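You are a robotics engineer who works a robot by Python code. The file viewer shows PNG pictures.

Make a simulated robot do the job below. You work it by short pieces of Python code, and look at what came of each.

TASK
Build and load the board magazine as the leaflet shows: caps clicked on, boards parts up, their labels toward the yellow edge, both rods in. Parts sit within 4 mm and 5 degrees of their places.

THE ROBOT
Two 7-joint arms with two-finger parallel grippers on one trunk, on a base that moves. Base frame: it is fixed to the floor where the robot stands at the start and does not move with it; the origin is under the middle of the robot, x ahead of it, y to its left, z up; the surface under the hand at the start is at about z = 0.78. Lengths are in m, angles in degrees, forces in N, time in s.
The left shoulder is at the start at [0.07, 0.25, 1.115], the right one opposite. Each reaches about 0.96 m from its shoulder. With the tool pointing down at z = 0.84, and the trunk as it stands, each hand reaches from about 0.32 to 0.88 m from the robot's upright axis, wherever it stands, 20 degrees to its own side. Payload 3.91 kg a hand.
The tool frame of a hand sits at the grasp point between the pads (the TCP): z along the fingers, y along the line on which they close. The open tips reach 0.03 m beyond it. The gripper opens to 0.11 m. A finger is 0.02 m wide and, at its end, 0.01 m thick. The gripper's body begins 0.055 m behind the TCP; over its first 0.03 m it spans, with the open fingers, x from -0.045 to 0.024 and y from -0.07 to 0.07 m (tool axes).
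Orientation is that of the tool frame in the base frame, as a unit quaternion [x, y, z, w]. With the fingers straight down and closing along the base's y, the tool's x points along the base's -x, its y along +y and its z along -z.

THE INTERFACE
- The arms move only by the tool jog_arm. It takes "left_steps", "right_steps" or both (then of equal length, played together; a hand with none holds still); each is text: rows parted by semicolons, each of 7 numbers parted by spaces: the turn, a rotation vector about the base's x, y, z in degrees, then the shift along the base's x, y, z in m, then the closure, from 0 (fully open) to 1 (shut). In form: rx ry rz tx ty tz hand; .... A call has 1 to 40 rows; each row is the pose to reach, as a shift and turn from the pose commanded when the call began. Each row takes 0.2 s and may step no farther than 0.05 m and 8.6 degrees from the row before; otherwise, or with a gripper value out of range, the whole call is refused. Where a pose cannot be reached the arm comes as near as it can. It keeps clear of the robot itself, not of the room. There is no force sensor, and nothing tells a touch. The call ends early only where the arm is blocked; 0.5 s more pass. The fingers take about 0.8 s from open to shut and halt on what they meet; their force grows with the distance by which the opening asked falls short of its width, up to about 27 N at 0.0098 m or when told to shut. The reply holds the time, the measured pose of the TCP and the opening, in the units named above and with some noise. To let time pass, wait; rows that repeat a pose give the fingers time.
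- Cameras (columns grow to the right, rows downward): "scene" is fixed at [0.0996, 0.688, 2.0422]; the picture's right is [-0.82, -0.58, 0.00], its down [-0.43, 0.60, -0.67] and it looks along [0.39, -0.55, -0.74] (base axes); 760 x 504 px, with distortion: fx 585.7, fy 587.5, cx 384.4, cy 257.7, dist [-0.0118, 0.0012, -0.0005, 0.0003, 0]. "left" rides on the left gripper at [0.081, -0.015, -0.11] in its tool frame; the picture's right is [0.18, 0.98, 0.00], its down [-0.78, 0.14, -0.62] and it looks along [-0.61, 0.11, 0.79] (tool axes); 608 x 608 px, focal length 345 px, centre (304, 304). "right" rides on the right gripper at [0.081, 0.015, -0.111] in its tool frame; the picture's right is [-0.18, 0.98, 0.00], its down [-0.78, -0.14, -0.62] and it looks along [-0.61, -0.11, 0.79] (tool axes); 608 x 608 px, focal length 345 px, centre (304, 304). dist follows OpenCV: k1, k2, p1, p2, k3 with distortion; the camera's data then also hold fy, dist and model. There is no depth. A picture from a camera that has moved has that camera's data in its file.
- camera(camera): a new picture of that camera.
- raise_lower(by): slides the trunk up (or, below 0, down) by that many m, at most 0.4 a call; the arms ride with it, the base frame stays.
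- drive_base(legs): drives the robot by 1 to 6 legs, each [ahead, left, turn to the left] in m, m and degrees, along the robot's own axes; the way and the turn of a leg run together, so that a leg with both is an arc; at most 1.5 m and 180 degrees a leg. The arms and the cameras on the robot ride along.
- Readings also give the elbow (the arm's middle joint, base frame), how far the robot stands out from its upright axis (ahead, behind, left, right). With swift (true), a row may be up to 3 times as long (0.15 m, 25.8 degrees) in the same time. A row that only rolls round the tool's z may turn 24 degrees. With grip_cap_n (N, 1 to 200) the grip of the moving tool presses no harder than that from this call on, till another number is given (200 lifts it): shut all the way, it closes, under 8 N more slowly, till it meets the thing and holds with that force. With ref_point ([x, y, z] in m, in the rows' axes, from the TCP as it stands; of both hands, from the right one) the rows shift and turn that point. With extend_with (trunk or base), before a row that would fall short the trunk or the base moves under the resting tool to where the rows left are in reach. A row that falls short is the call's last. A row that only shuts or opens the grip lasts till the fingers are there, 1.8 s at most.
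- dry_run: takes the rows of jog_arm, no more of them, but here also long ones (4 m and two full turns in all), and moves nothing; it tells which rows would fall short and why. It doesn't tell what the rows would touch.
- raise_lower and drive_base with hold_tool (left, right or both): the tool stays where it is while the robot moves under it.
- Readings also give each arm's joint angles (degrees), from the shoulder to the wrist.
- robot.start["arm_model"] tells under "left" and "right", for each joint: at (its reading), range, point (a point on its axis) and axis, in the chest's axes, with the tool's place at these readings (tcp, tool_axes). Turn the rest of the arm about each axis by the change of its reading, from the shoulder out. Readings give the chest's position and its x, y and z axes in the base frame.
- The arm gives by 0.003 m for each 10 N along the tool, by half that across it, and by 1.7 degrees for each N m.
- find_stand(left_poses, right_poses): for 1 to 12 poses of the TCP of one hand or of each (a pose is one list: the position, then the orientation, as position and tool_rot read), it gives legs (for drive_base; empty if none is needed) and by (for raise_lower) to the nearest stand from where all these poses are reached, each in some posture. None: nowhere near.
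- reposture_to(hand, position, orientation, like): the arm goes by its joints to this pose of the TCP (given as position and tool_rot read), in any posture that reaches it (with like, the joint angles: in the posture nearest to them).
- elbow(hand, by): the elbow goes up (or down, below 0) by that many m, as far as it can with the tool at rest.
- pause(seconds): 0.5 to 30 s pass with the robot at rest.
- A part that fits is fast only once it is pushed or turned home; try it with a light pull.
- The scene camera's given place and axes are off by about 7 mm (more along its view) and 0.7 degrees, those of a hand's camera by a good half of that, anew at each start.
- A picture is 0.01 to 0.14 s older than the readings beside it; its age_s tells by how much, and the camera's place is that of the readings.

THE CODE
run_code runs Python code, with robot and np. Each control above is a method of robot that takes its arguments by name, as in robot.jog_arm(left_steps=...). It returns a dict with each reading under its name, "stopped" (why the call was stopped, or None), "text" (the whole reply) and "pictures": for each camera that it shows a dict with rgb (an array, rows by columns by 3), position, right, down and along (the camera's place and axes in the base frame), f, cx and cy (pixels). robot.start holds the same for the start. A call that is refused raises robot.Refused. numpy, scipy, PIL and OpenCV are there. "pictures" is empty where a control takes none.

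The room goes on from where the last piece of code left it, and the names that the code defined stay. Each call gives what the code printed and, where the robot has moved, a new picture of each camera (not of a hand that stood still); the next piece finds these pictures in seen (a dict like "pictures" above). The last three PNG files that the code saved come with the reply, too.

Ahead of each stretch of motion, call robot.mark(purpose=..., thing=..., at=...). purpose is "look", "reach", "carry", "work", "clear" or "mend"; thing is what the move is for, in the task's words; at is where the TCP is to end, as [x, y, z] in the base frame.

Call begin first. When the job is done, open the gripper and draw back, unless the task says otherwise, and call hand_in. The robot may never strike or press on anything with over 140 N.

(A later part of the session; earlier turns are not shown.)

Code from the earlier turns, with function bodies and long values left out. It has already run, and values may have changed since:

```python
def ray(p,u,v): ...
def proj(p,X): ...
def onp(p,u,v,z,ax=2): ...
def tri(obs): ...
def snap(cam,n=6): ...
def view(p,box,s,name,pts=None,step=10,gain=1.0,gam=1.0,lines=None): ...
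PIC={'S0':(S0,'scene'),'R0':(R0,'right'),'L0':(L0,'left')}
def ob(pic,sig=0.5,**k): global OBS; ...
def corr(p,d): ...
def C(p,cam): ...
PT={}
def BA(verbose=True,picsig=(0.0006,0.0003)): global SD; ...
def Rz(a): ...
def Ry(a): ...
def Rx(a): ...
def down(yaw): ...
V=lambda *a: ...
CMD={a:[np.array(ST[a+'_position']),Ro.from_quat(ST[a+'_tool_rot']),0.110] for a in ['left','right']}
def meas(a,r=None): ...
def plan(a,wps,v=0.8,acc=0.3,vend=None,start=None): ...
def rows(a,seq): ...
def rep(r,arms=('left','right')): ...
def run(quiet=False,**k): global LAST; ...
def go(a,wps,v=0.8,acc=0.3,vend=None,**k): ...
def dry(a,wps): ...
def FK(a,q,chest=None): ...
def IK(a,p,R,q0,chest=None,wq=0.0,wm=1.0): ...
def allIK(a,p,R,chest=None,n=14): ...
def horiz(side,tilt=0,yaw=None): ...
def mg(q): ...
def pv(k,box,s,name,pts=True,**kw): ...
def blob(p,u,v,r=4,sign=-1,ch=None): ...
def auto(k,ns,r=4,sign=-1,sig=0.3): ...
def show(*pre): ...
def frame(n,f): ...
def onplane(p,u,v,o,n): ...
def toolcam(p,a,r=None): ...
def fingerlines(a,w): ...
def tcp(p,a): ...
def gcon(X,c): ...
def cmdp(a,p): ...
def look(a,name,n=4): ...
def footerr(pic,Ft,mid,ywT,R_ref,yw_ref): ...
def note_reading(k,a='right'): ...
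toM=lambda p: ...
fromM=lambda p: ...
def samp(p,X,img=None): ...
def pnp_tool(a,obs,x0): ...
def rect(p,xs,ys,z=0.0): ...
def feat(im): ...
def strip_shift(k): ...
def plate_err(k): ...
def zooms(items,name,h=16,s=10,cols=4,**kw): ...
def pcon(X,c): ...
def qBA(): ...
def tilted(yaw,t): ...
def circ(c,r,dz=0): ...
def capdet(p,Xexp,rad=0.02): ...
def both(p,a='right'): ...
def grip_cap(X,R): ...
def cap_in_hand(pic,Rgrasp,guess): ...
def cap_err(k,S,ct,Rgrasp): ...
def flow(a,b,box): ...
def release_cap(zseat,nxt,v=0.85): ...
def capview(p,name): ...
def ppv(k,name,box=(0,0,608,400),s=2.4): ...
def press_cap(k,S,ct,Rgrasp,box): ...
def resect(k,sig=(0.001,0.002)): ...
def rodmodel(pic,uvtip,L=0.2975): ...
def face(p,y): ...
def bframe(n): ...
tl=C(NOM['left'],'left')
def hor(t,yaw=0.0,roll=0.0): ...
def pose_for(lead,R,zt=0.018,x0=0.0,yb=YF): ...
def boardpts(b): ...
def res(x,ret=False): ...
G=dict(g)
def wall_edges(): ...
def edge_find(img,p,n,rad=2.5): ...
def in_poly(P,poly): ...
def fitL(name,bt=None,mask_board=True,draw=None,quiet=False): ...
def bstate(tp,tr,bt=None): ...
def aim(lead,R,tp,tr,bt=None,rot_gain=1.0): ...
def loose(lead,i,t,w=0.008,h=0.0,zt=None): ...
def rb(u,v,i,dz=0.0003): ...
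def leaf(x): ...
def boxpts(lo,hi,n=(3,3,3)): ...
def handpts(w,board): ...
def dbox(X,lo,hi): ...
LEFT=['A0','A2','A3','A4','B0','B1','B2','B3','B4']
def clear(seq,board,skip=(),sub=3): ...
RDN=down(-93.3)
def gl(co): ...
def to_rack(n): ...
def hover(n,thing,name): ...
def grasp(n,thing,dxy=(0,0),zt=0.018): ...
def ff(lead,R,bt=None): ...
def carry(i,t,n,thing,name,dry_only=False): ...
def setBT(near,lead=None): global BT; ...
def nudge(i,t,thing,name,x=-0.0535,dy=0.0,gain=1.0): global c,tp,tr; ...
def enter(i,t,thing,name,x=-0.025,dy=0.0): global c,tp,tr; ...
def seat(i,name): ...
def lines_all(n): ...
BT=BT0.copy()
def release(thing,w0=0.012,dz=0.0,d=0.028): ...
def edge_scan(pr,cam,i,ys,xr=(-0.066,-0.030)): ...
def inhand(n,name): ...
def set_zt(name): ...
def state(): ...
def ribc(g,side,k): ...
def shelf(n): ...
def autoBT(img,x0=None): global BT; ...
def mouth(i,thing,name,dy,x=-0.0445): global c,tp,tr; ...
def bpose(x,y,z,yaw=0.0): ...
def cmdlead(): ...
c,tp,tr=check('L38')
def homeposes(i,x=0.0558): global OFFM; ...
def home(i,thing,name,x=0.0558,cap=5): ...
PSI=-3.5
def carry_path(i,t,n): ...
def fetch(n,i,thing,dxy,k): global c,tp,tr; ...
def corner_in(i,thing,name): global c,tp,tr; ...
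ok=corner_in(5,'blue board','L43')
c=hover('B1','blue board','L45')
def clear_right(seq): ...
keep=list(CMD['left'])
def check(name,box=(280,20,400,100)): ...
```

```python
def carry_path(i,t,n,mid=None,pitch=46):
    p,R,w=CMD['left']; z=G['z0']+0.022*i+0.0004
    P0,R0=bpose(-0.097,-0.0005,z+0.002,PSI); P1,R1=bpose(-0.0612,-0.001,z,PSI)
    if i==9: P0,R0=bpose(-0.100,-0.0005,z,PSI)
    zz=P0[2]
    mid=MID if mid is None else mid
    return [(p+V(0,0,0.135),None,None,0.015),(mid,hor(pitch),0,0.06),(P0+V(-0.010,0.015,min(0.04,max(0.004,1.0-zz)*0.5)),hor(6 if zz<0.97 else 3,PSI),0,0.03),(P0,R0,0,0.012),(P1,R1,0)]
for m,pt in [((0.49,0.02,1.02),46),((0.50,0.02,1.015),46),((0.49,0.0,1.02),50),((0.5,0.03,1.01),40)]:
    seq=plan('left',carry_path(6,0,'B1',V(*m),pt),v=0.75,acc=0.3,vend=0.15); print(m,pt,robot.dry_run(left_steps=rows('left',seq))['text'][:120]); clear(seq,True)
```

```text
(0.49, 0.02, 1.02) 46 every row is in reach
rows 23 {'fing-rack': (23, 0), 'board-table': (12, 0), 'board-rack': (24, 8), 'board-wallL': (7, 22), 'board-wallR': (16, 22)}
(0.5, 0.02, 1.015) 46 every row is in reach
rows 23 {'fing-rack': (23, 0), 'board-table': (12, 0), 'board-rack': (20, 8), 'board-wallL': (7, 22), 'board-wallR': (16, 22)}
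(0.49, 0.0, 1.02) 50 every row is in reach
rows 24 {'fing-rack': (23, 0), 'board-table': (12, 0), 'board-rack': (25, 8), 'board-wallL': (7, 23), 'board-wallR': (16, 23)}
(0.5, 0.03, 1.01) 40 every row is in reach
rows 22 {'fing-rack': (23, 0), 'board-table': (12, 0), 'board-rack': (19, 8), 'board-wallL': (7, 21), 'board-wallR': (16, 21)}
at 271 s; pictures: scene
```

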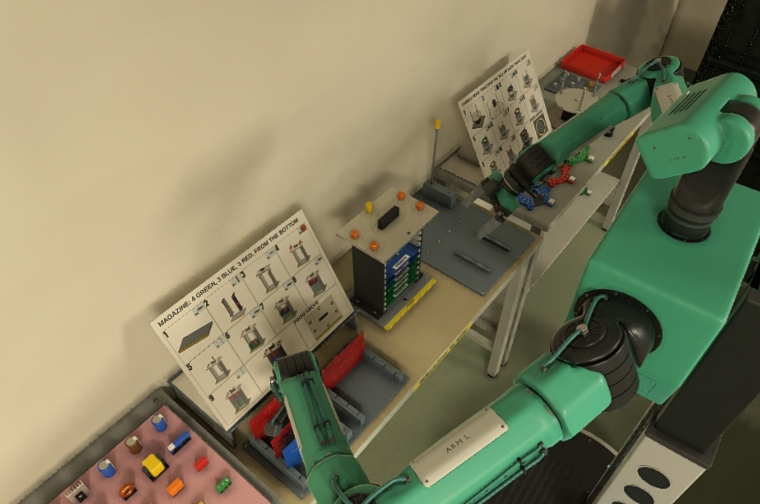

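```python
MID=V(0.493,0.02,1.02)
c,tp,tr=carry(6,0,'B1','blue board','L47'); print(cmdlead())
pr=snap('right',3); view(pr,(260,100,560,320),4,'b.png',step=10)
```

```text
rows 23 {'fing-rack': (23, 0), 'board-table': (12, 0), 'board-rack': (24, 8), 'board-wallL': (7, 22), 'board-wallR': (16, 22)}
t 276.5 stopped None
left [ 0.4986 -0.1483  0.9538] err mm [-0.5  0.4 -1.4] deg [ 0.   -0.19 -0.01] w 0.0007 q [43.5, 19.1, -105.3, 110.6, -52.3, -95.2, 8.2] elb [0.3697, 0.233, 1.0217]
L47 camTCP [ 0.4961 -0.15    0.9522] -cmd mm [-3.  -1.4 -3. ] deg [ 0.16 -0.2   0.  ] age 0.023
L47 n 160 med res 0.19 e [-0.13 -0.02 -0.01] [ 0.8 -1.4  0.2] tcp-cmd(M) mm [-2.1 -0.7 -2.4] deg [ 0.18 -0.19 -0.13]
lead mid [-63.3  -2.  158.7] left-right dx,dz [9.2 0.4]
label mid [-173.     5.   158.1] left-right dx,dz [9.2 0.4]
(array([-61.2,  -1. , 160.7]), np.float64(-3.5))
at 277 s; pictures: scene, left, a.png, b.png
```

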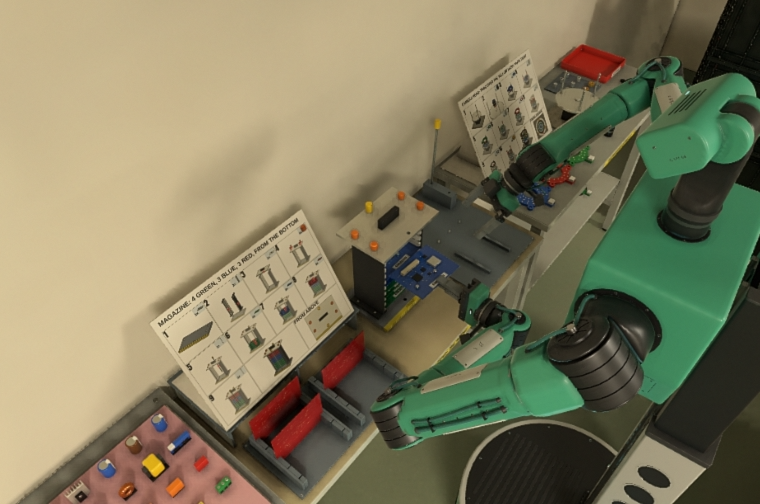

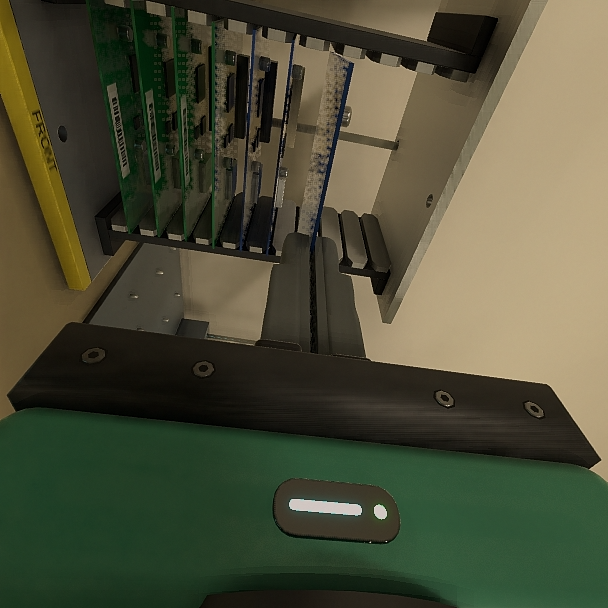

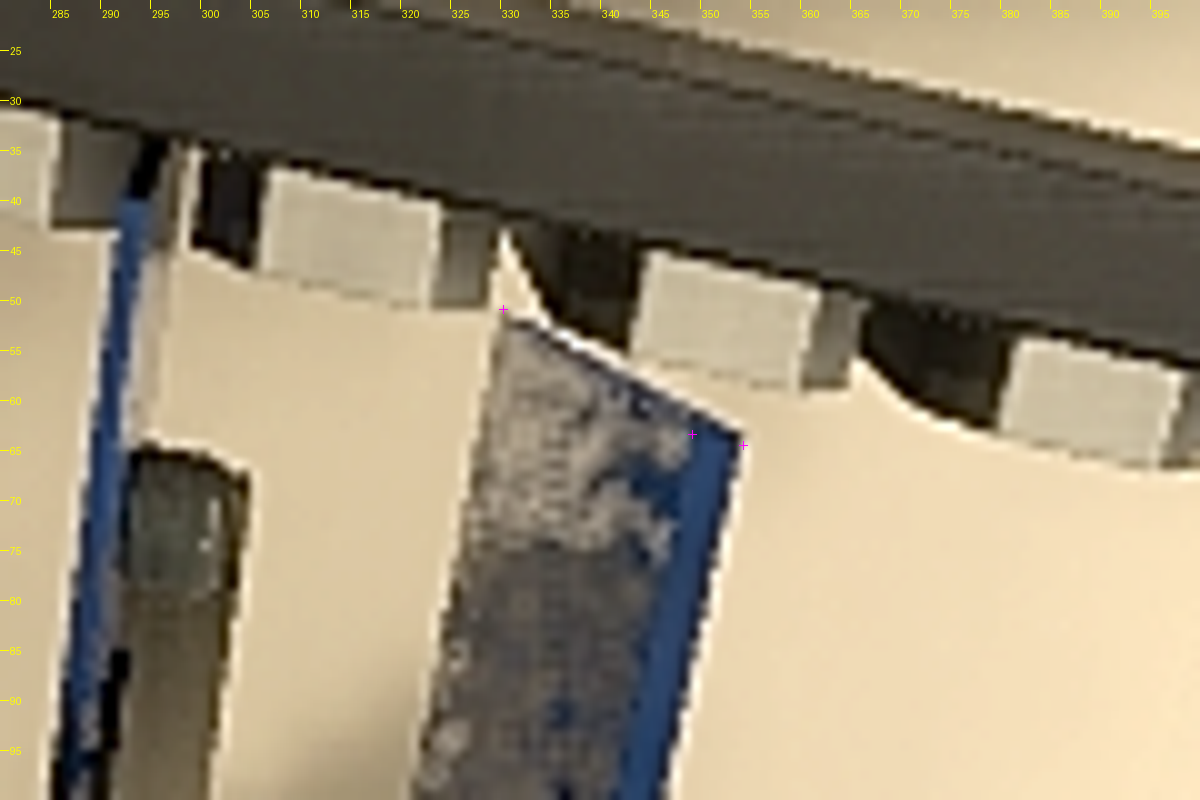

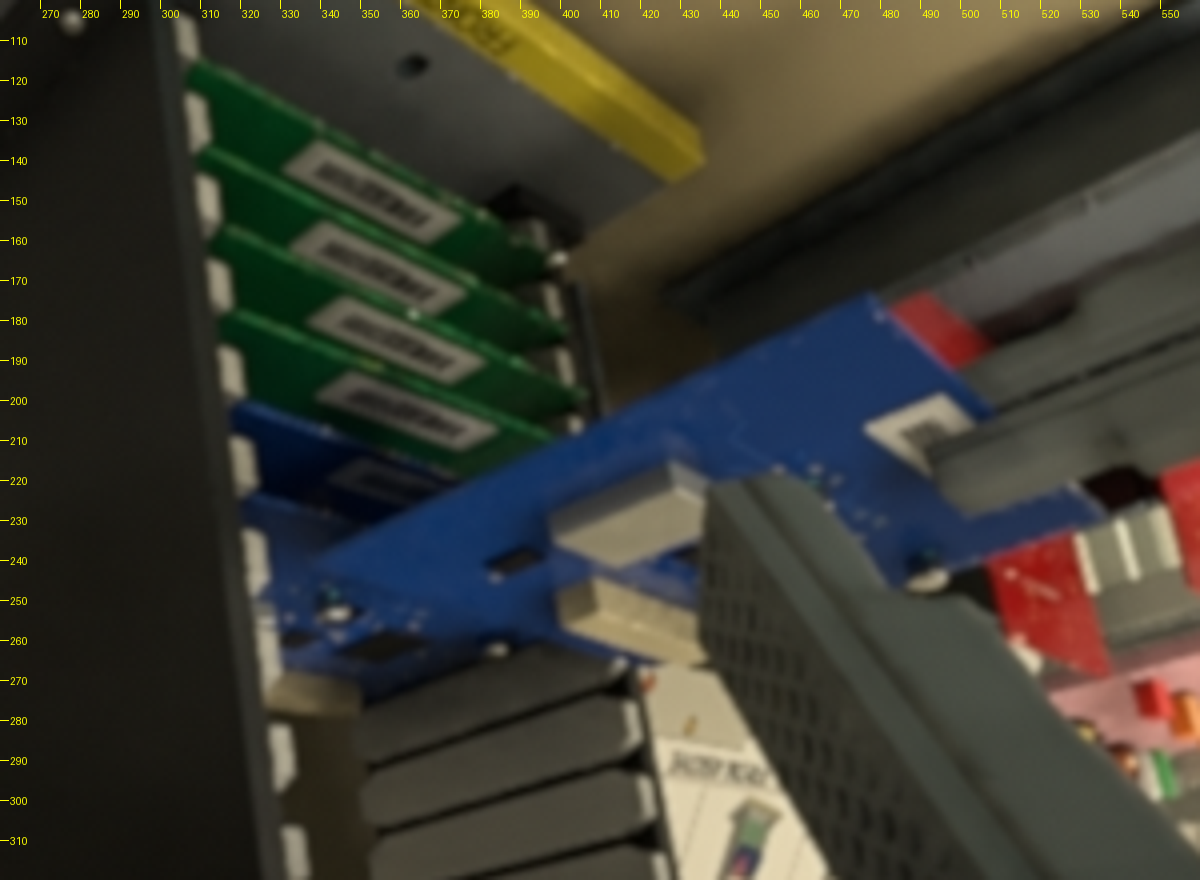

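```python
setBT((354.5,63.4),(330.3,50.7)); bstate(tp,tr)
ok=corner_in(6,'blue board','L48'); print(ok)
if ok: home(6,'blue board','L49')
```

```text
BT [ 1.2 -1.1 17.3] [-0.02  0.05  0.05]
lead mid [-63.3  -1.8 158.7] left-right dx,dz [9.4 0.4]
label mid [-173.     5.3  158.1] left-right dx,dz [9.4 0.4]
t 278.0 stopped None
left [ 0.5203 -0.1493  0.9563] err mm [0.1 0.4 0.3] deg [ 0.16  0.01 -0.3 ] w 0.0007 q [45.1, 19.0, -104.0, 109.1, -50.1, -93.6, 8.9] elb [0.3793, 0.2328, 1.0272]
L48 camTCP [ 0.5191 -0.1498  0.9545] -cmd mm [-1.1 -0.1 -1.5] deg [ 0.2  -0.06 -0.32] age 0.029
L48 n 162 med res 0.18 e [-0.08 -0.04  0.  ] [ 1.3 -0.4  0.2] tcp-cmd(M) mm [-0.8  0.  -0.3] deg [ 0.23 -0.04 -0.4 ]
lead mid [-40.8   0.5 161.2] left-right dx,dz [7.9 0.5]
label mid [-150.6    6.4  161. ] left-right dx,dz [7.9 0.5]
True
t 280.3 stopped None
left [ 0.6161 -0.1631  0.9549] err mm [ 0.5 -1.6 -0.5] deg [-0.06  0.14 -0.08] w 0.0007 q [48.8, 15.4, -98.2, 96.9, -43.6, -86.0, 11.9] elb [0.4026, 0.208, 1.0445]
L49 camTCP [ 0.614  -0.1636  0.9538] -cmd mm [-1.6 -2.1 -1.6] deg [ 0.17  0.18 -0.08] age 0.039
L49 n 82 med res 0.24 e [-0.24  0.03 -0.03] [ 1.1 -0.6 -0. ] tcp-cmd(M) mm [-1.4 -1.9 -0.4] deg [ 0.12  0.14 -0.31]
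lead mid [ 54.6  -0.9 160.1] left-right dx,dz [0.  0.2]
label mid [-55.3  -0.9 160.2] left-right dx,dz [0.  0.2]
at 280 s; pictures: scene, left, c.png, a.png, b.png
```

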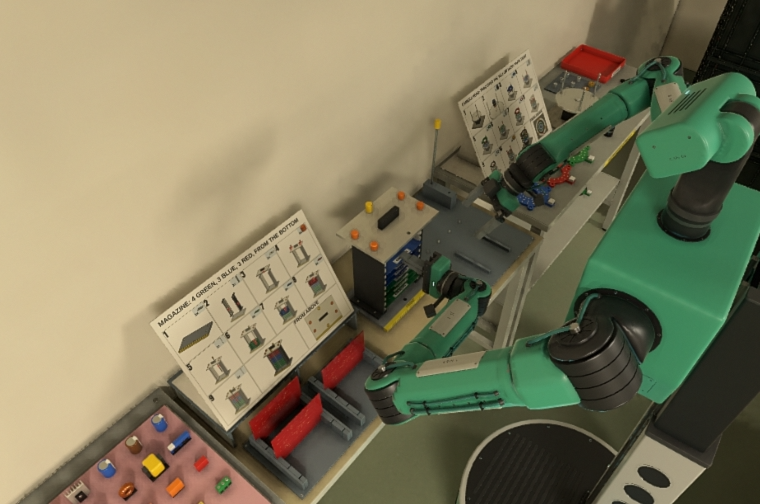

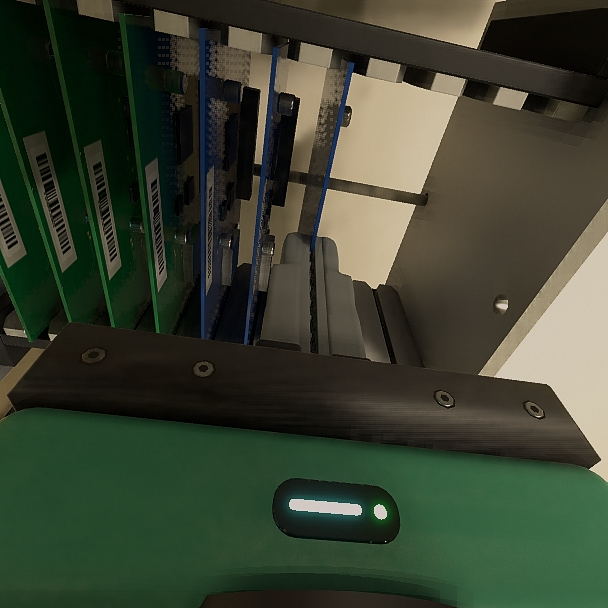

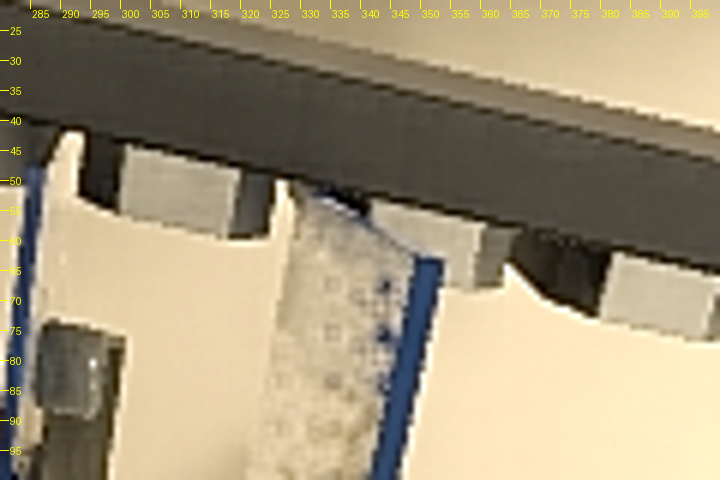

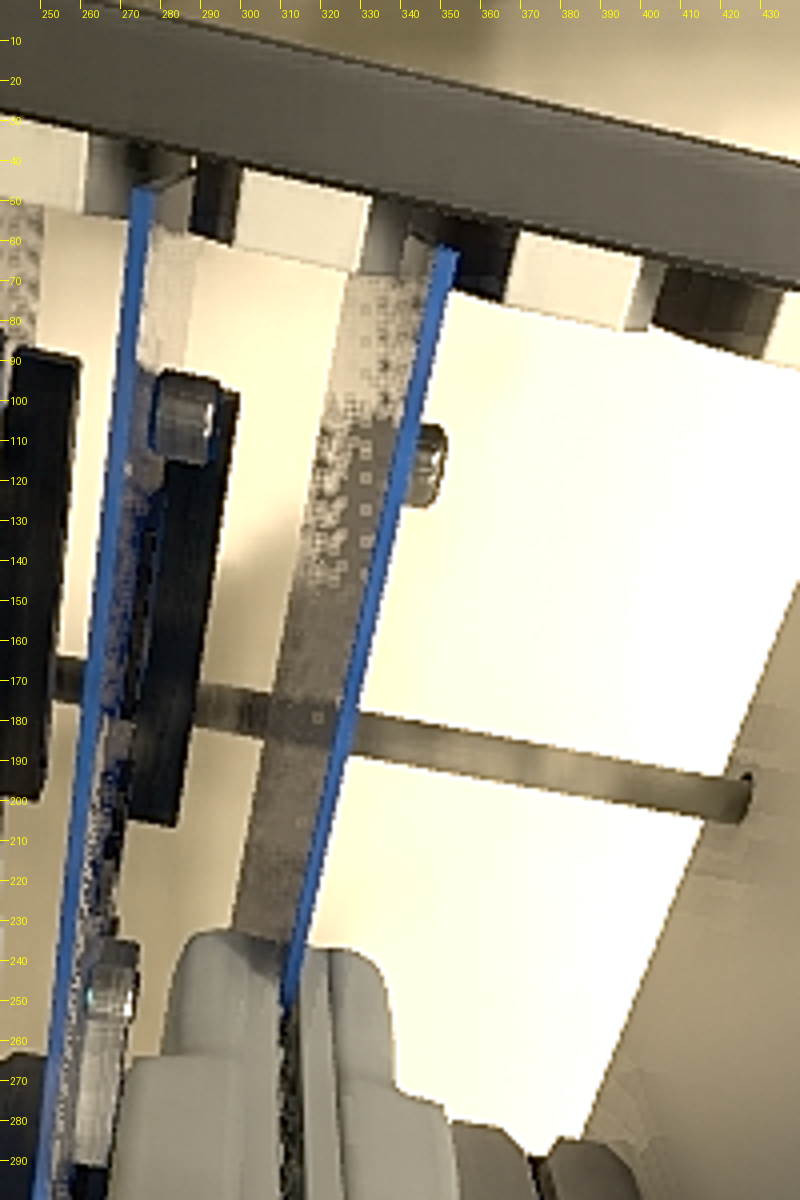

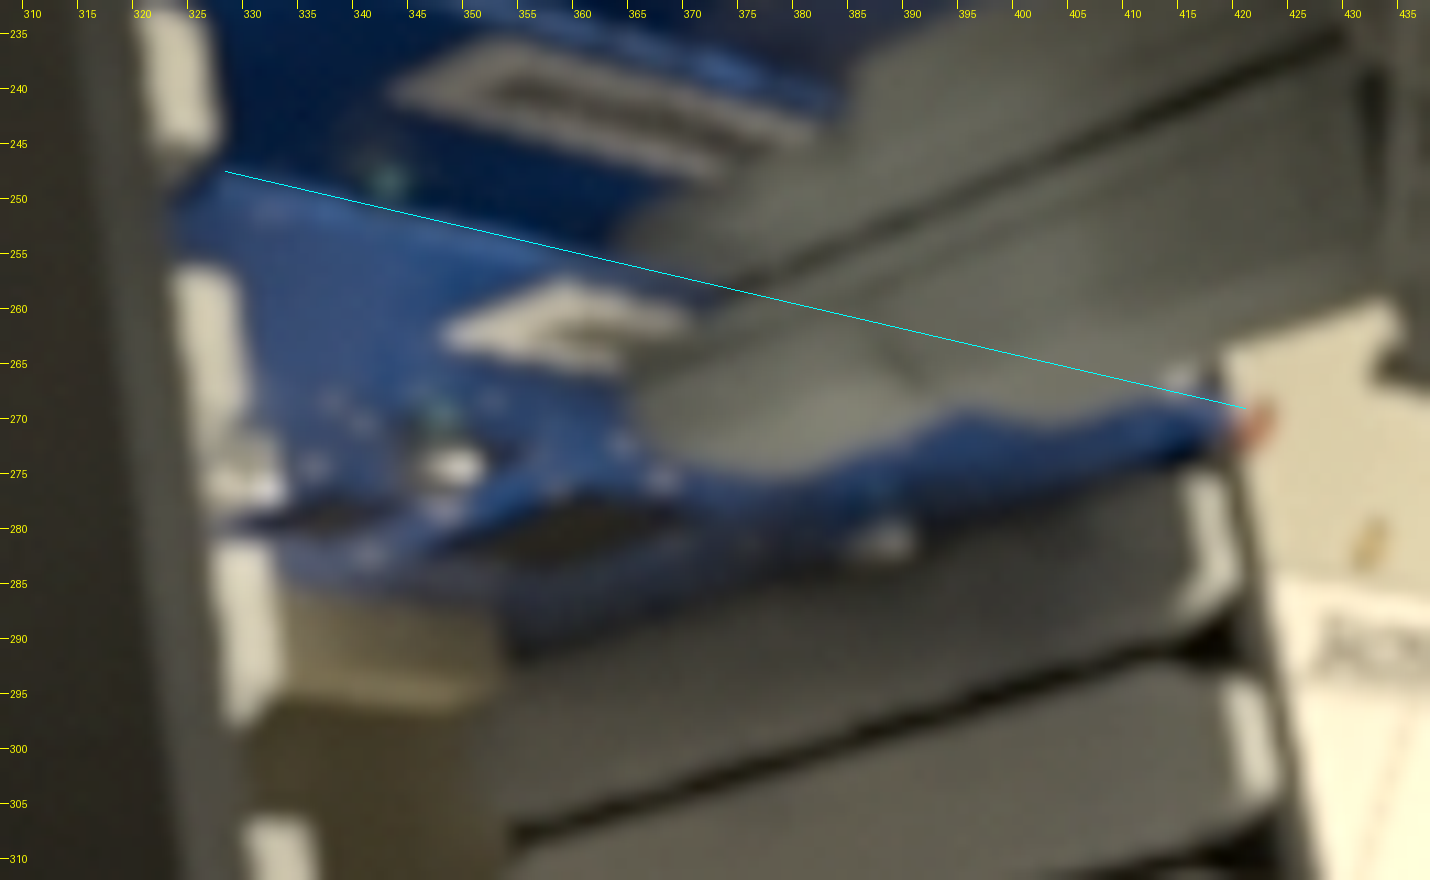

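```python
def hover(n,thing,name):
    seq=plan('left',to_rack(n),v=0.8,acc=0.3); clear(seq,False)
    t_=robot.dry_run(left_steps=rows('left',seq))['text']; print(t_); assert 'every row' in t_
    robot.mark(purpose='reach',thing=thing,at=(bframe(n)[0]+V(0.001,0,0.018)).tolist())
    run(left=seq)
    look('left',name); c=C(*PIC[name])
    ns=[m+e for m in LEFT for e in 'lr']
    view(c,(230,0,430,340),3,'a.png',pts=proj(c,[PT[k] for k in ns]),step=20,gain=1.3,gam=0.9)
    return c
HOFF=V(0.0005,0.0012,0.0005)
release('blue board')
c=hover('A3','red board','L50'); shelf(7)
```

```text
rows 17 {'fing-rack': (15, 16)}
every row is in reach
t 286.3 stopped None
left [0.6177 0.1156 0.939 ] err mm [ 1.7 -0.4 -0.2] deg [-0.08  0.08 -0.19] w 0.0215 q [60.5, 45.3, -75.5, 98.6, 68.8, -86.1, -42.0] elb [0.3673, 0.3926, 1.1613]
L50 camTCP [0.6158 0.1149 0.9379] -cmd mm [-0.3 -1.1 -1.3] deg [ 0.    0.11 -0.15] age 0.033
at 286 s; pictures: scene, left, a.png, b.png
```

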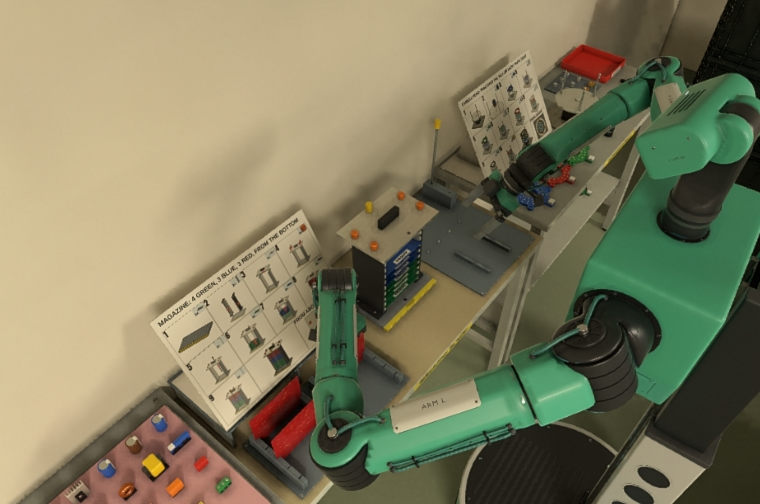

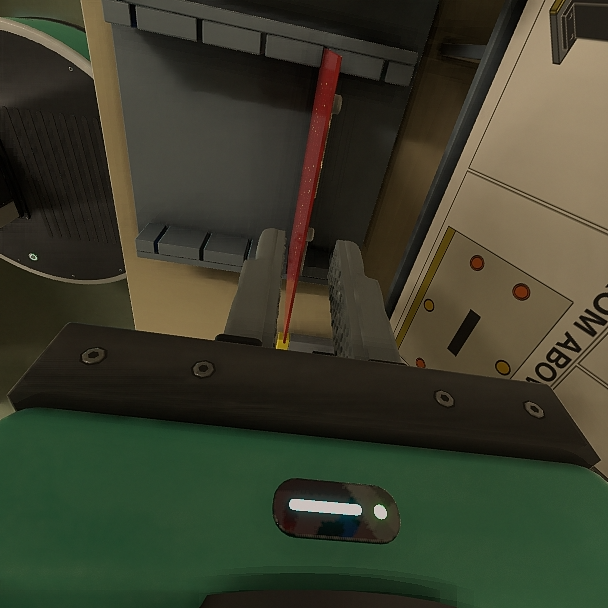

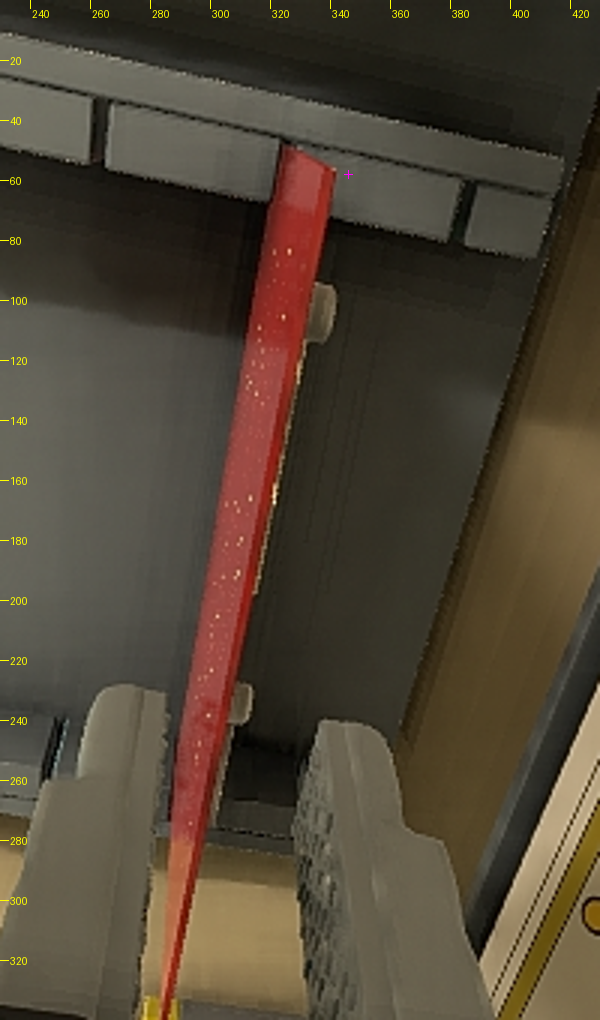

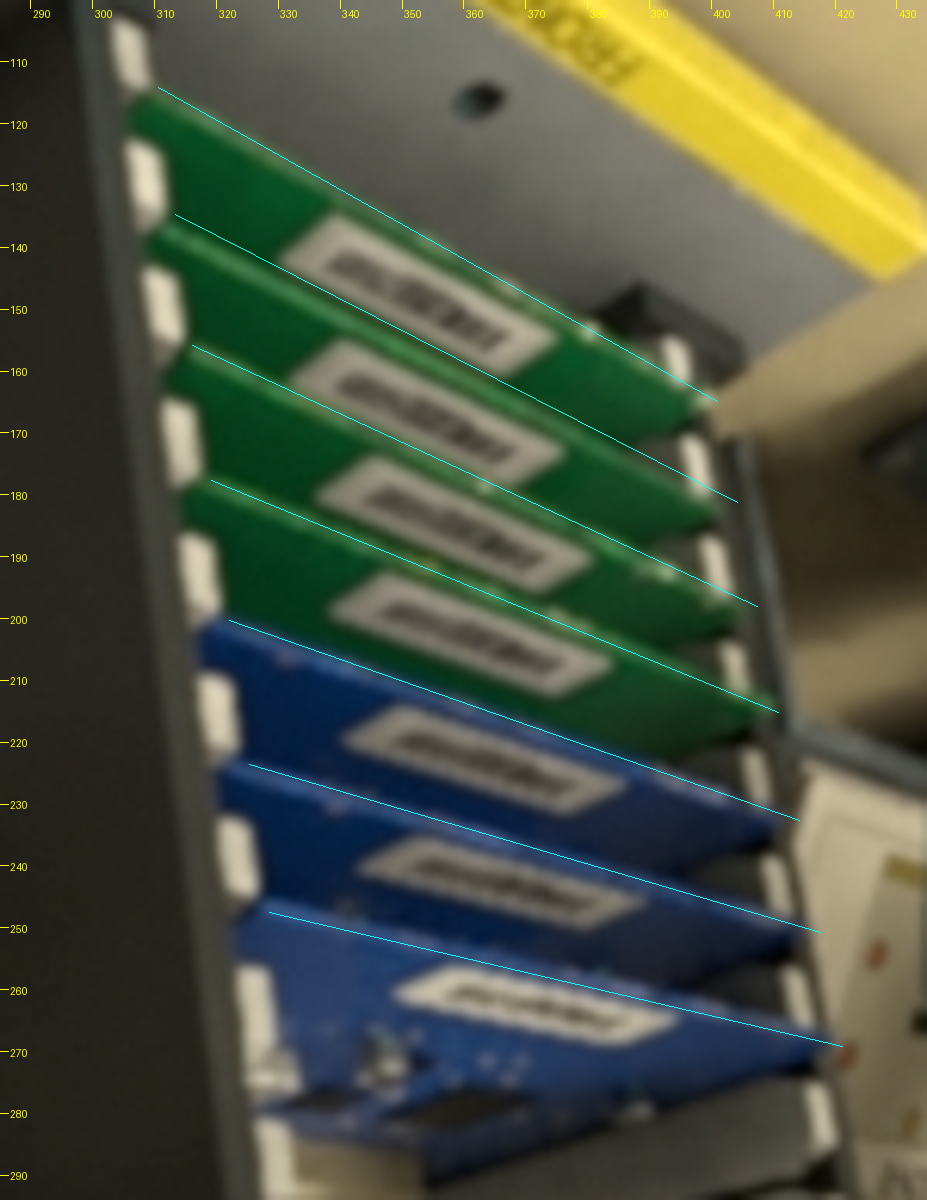

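```python
fetch('A3',7,'red board',(-0.0005,0.0008),51)
```

```text
t 287.9 stopped None
left [0.615  0.1163 0.9128] err mm [-0.5 -0.5  0.6] deg [-0.15  0.49 -0.1 ] w 0.0006 q [58.5, 44.8, -76.2, 96.8, 67.4, -83.8, -42.8] elb [0.3661, 0.3908, 1.1519]
L51 camTCP [0.6158 0.1163 0.9128] -cmd mm [ 0.3 -0.6  0.6] deg [-0.08  0.34 -0.23] age 0.04
x0 guess 0.3
BT [ 1.1 -1.  17.2] [ 0.73 -0.27 -0.01] n 28 med 0.17 [[354.4, 63.7], [327.7, 51.5]] score 0.39
zt 17.5
every row is in reach
rows 22 {'board-table': (12, 0), 'board-wallL': (7, 21), 'board-wallR': (16, 21)}
t 293.3 stopped None
left [ 0.4992 -0.1496  0.9775] err mm [ 0.3 -0.7  0.3] deg [ 0.18 -0.03  0.04] w 0.0005 q [43.4, 19.7, -102.5, 113.8, -51.5, -94.7, 4.5] elb [0.3699, 0.2377, 1.022]
L52 camTCP [ 0.4994 -0.1499  0.9765] -cmd mm [ 0.5 -1.1 -0.6] deg [0.29 0.1  0.08] age 0.031
L52 n 147 med res 0.17 e [-0.18 -0.05 -0.06] [ 1.  -0.7 -0.4] tcp-cmd(M) mm [ 0.4 -0.4  0.1] deg [ 0.27  0.17 -0.1 ]
lead mid [-60.8  -1.6 182.4] left-right dx,dz [9.2 0.6]
label mid [-170.4    5.3  182.6] left-right dx,dz [9.2 0.6]
(array([-61.2,  -1. , 182.7]), np.float64(-3.5))
at 293 s; pictures: scene, left, c.png, a.png, b.png
```

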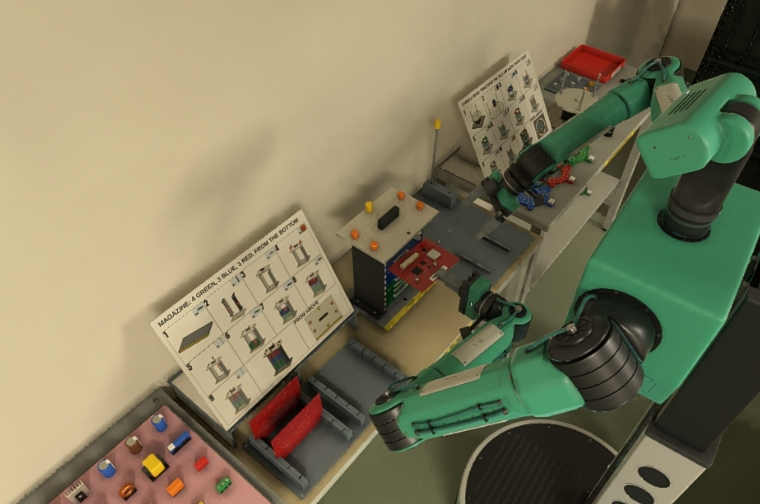

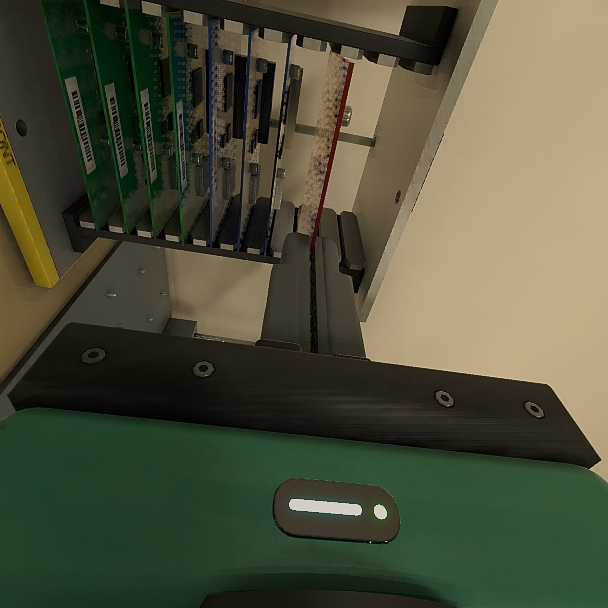

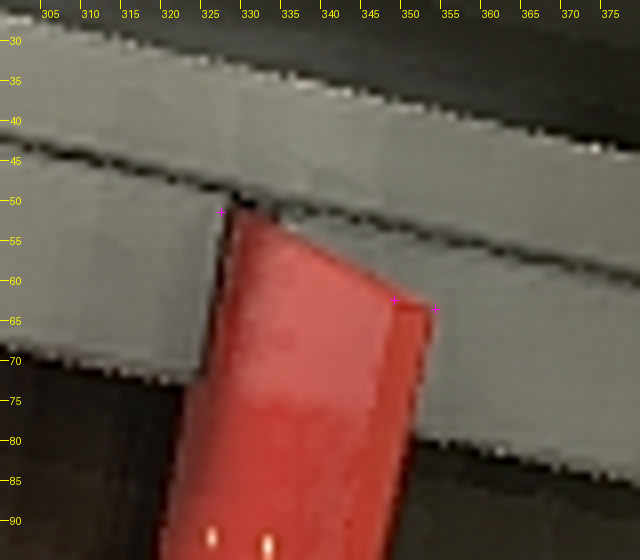

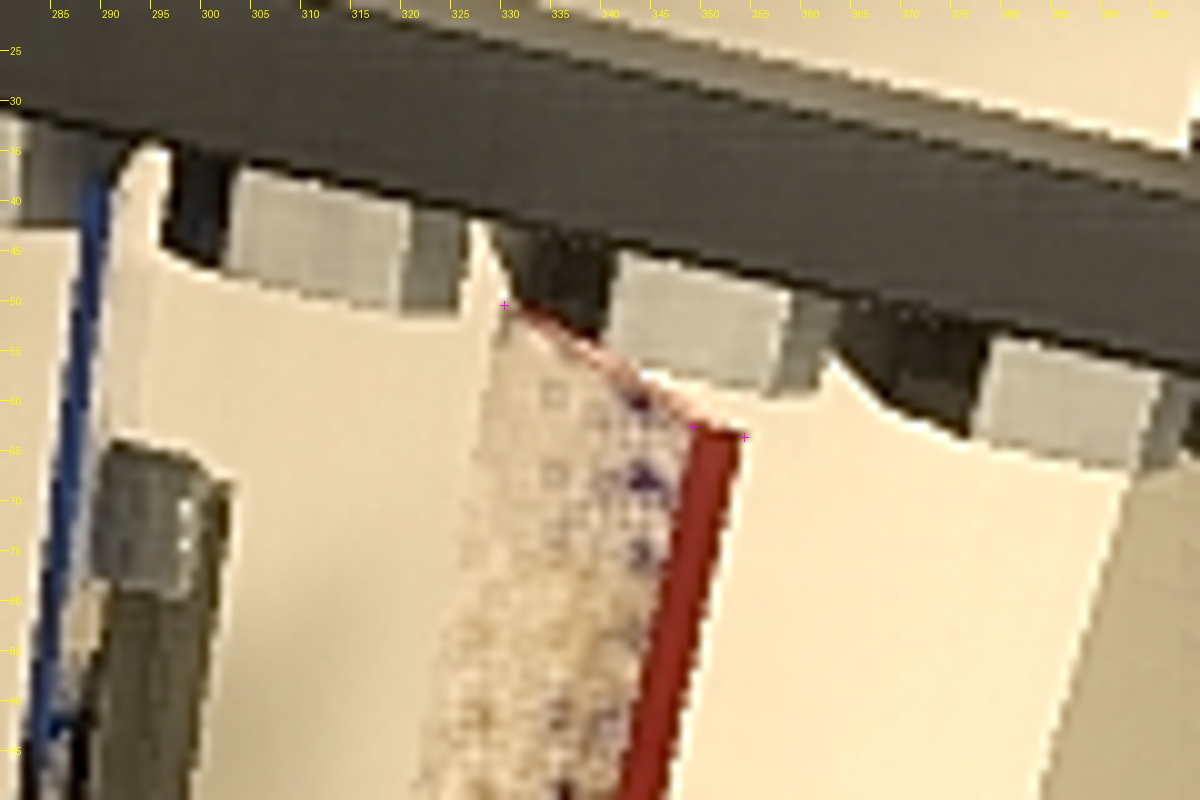

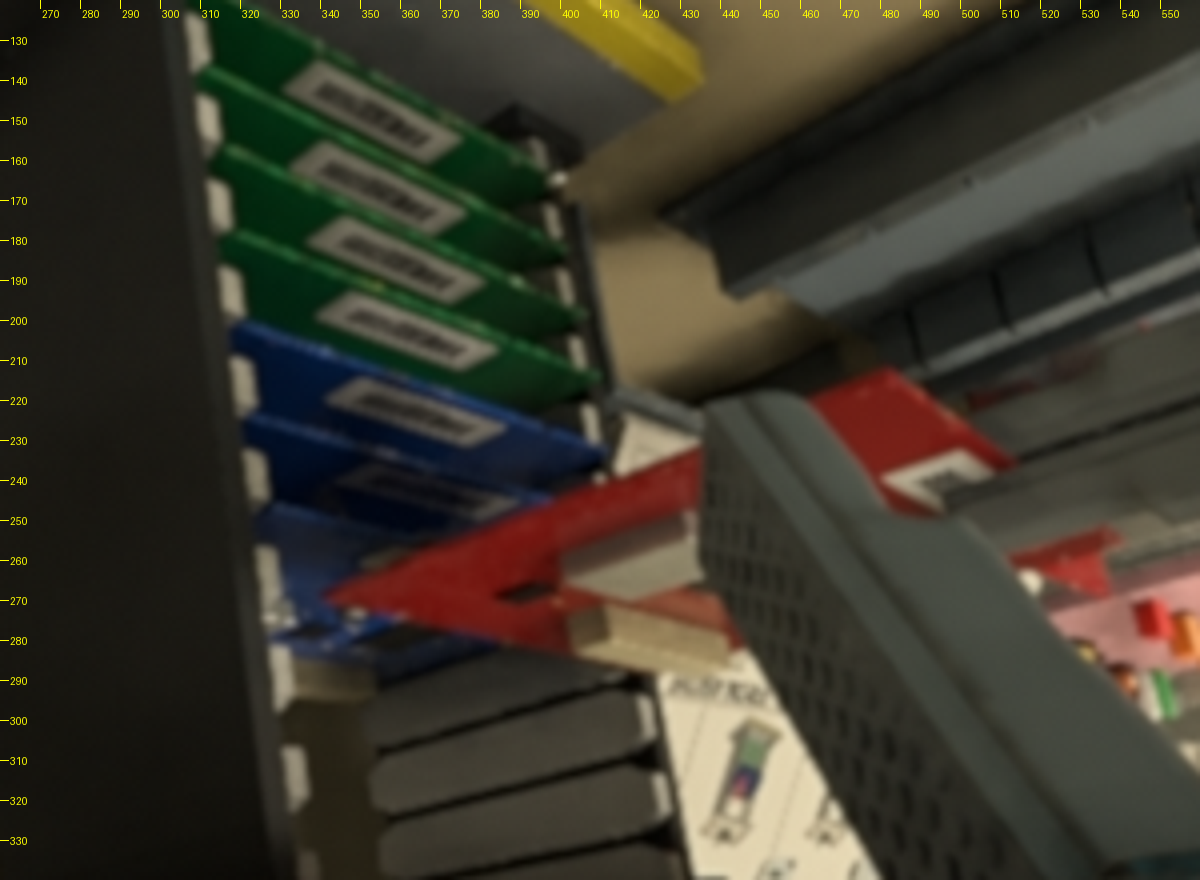

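```python
setBT((354.6,63.2),(330.3,50.4)); bstate(tp,tr)
ok=corner_in(7,'red board','L53'); print(ok)
if ok: home(7,'red board','L54')
```

```text
BT [ 1.2 -1.1 17.5] [-0.    0.08  0.05]
lead mid [-60.8  -1.5 182.4] left-right dx,dz [9.2 0.6]
label mid [-170.5    5.4  182.5] left-right dx,dz [9.2 0.6]
t 294.8 stopped None
left [ 0.5197 -0.1497  0.9778] err mm [-0.3 -0.   0.8] deg [-0.18  0.05  0.08] w 0.0005 q [44.7, 19.4, -101.5, 111.7, -49.8, -93.6, 5.8] elb [0.3749, 0.2321, 1.028]
L53 camTCP [ 0.5188 -0.1503  0.9755] -cmd mm [-1.2 -0.6 -1.4] deg [-0.08  0.07  0.1 ] age 0.037
L53 n 151 med res 0.19 e [-0.18 -0.1  -0.02] [ 1.4 -0.5  0.5] tcp-cmd(M) mm [-0.8 -0.7 -0.2] deg [-0.04  0.12 -0.09]
lead mid [-40.8   0.4 181.9] left-right dx,dz [ 7.1 -0.2]
label mid [-150.5    5.7  182. ] left-right dx,dz [ 7.1 -0.2]
True
t 297.1 stopped None
left [ 0.6158 -0.1613  0.9781] err mm [0.1 0.1 0.8] deg [ 0.17  0.15 -0.06] w 0.0005 q [49.0, 16.2, -96.0, 99.8, -43.0, -86.1, 8.6] elb [0.4018, 0.2143, 1.0422]
L54 camTCP [ 0.6144 -0.1615  0.9752] -cmd mm [-1.3 -0.1 -2.2] deg [0.31 0.16 0.01] age 0.048
L54 n 76 med res 0.26 e [-0.25  0.01  0.1 ] [1.1 0.2 0.5] tcp-cmd(M) mm [-1.4 -1.  -0.9] deg [ 0.38  0.06 -0.22]
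lead mid [ 54.9   0.4 181.8] left-right dx,dz [-0.2  0.8]
label mid [-55.    0.3 181.7] left-right dx,dz [-0.2  0.8]
at 297 s; pictures: scene, left, c.png, a.png, b.png
```

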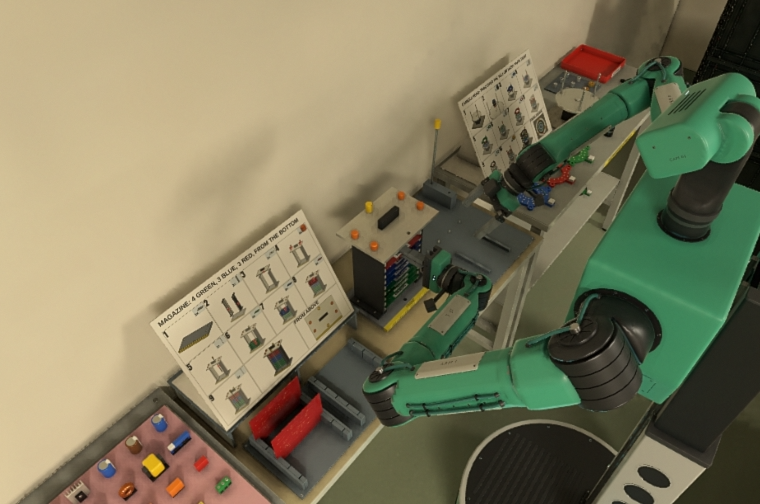

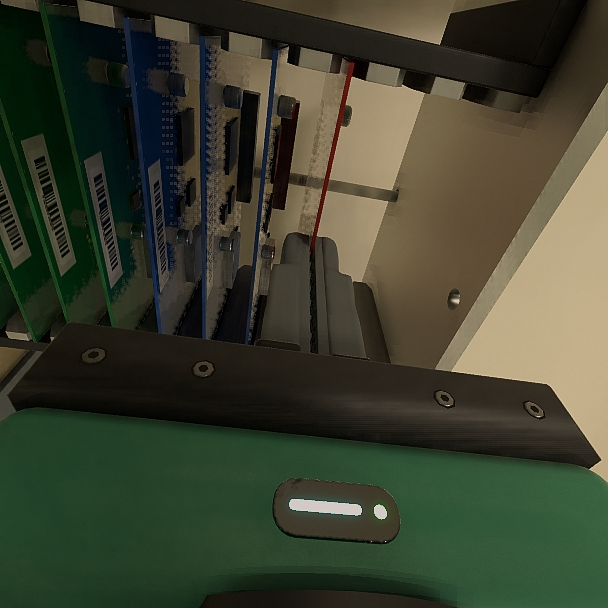

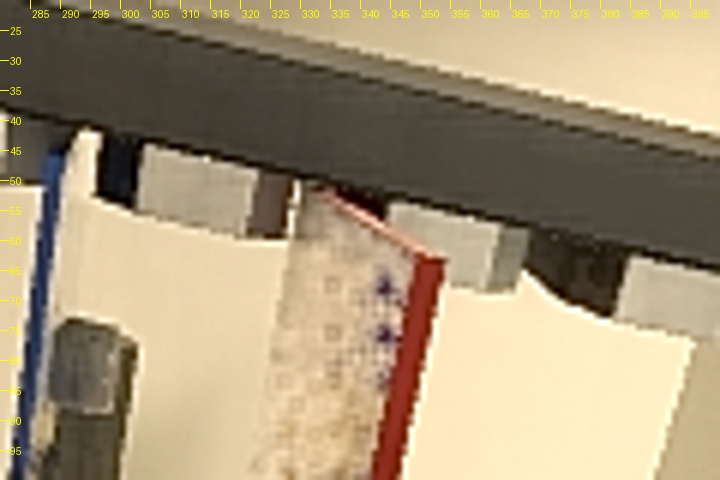

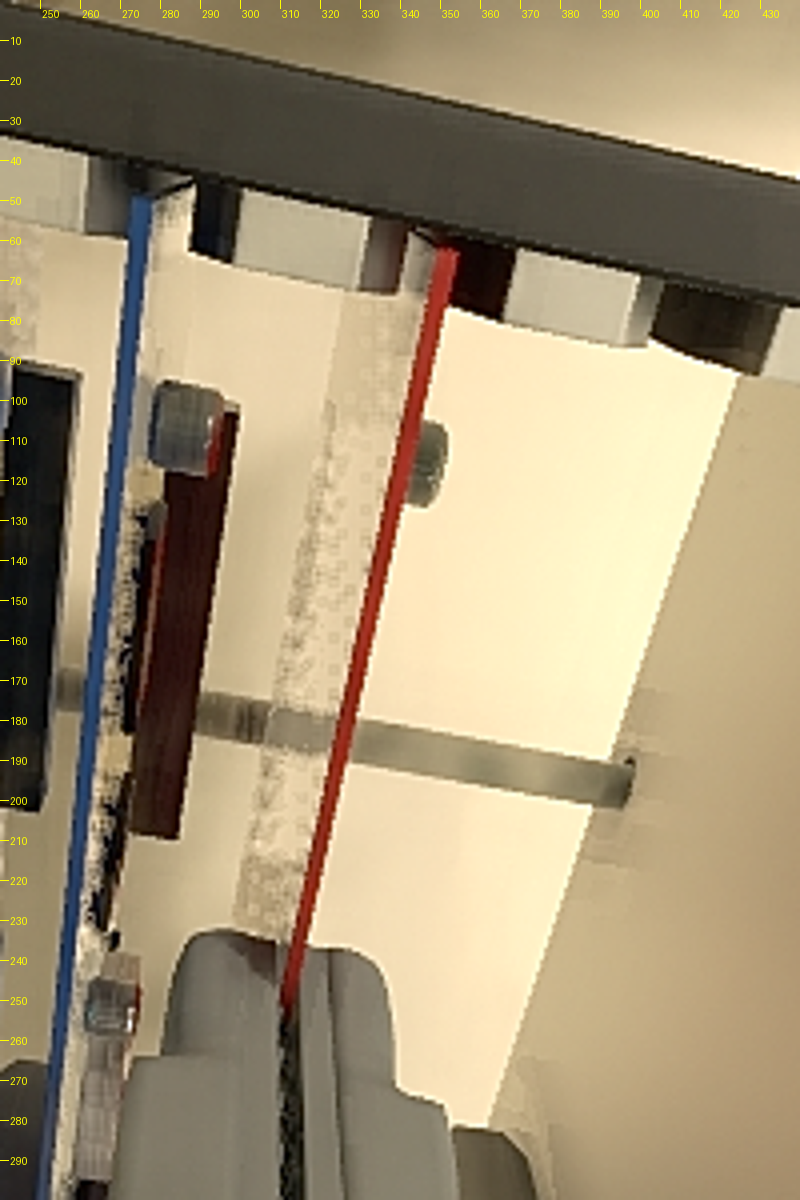

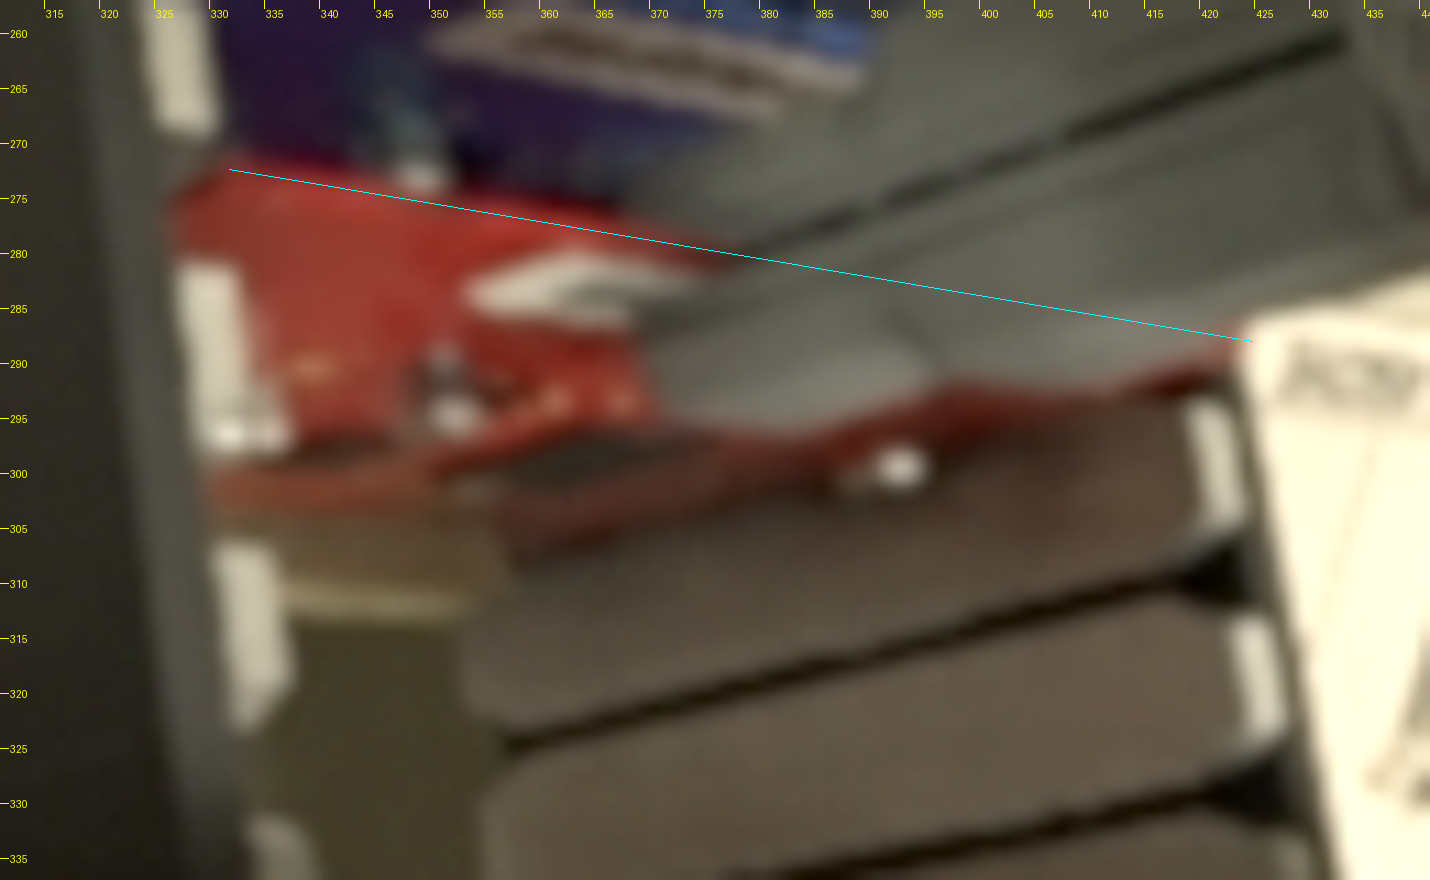

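```python
HOFF=V(0.0013,0.0010,0.0007)
release('red board')
c=hover('B2','red board','L55'); shelf(8)
```

```text
rows 18 {'fing-rack': (15, 17)}
every row is in reach
t 303.1 stopped None
left [0.5947 0.3095 0.9401] err mm [1.7 2.1 1. ] deg [0.08 0.08 0.14] w 0.0218 q [60.1, 65.2, -76.4, 95.9, 76.0, -77.6, -62.4] elb [0.2744, 0.4766, 1.2154]
L55 camTCP [0.5958 0.3082 0.9403] -cmd mm [2.8 0.8 1.2] deg [ 0.18 -0.02  0.06] age 0.041
at 303 s; pictures: scene, left, a.png, b.png
```

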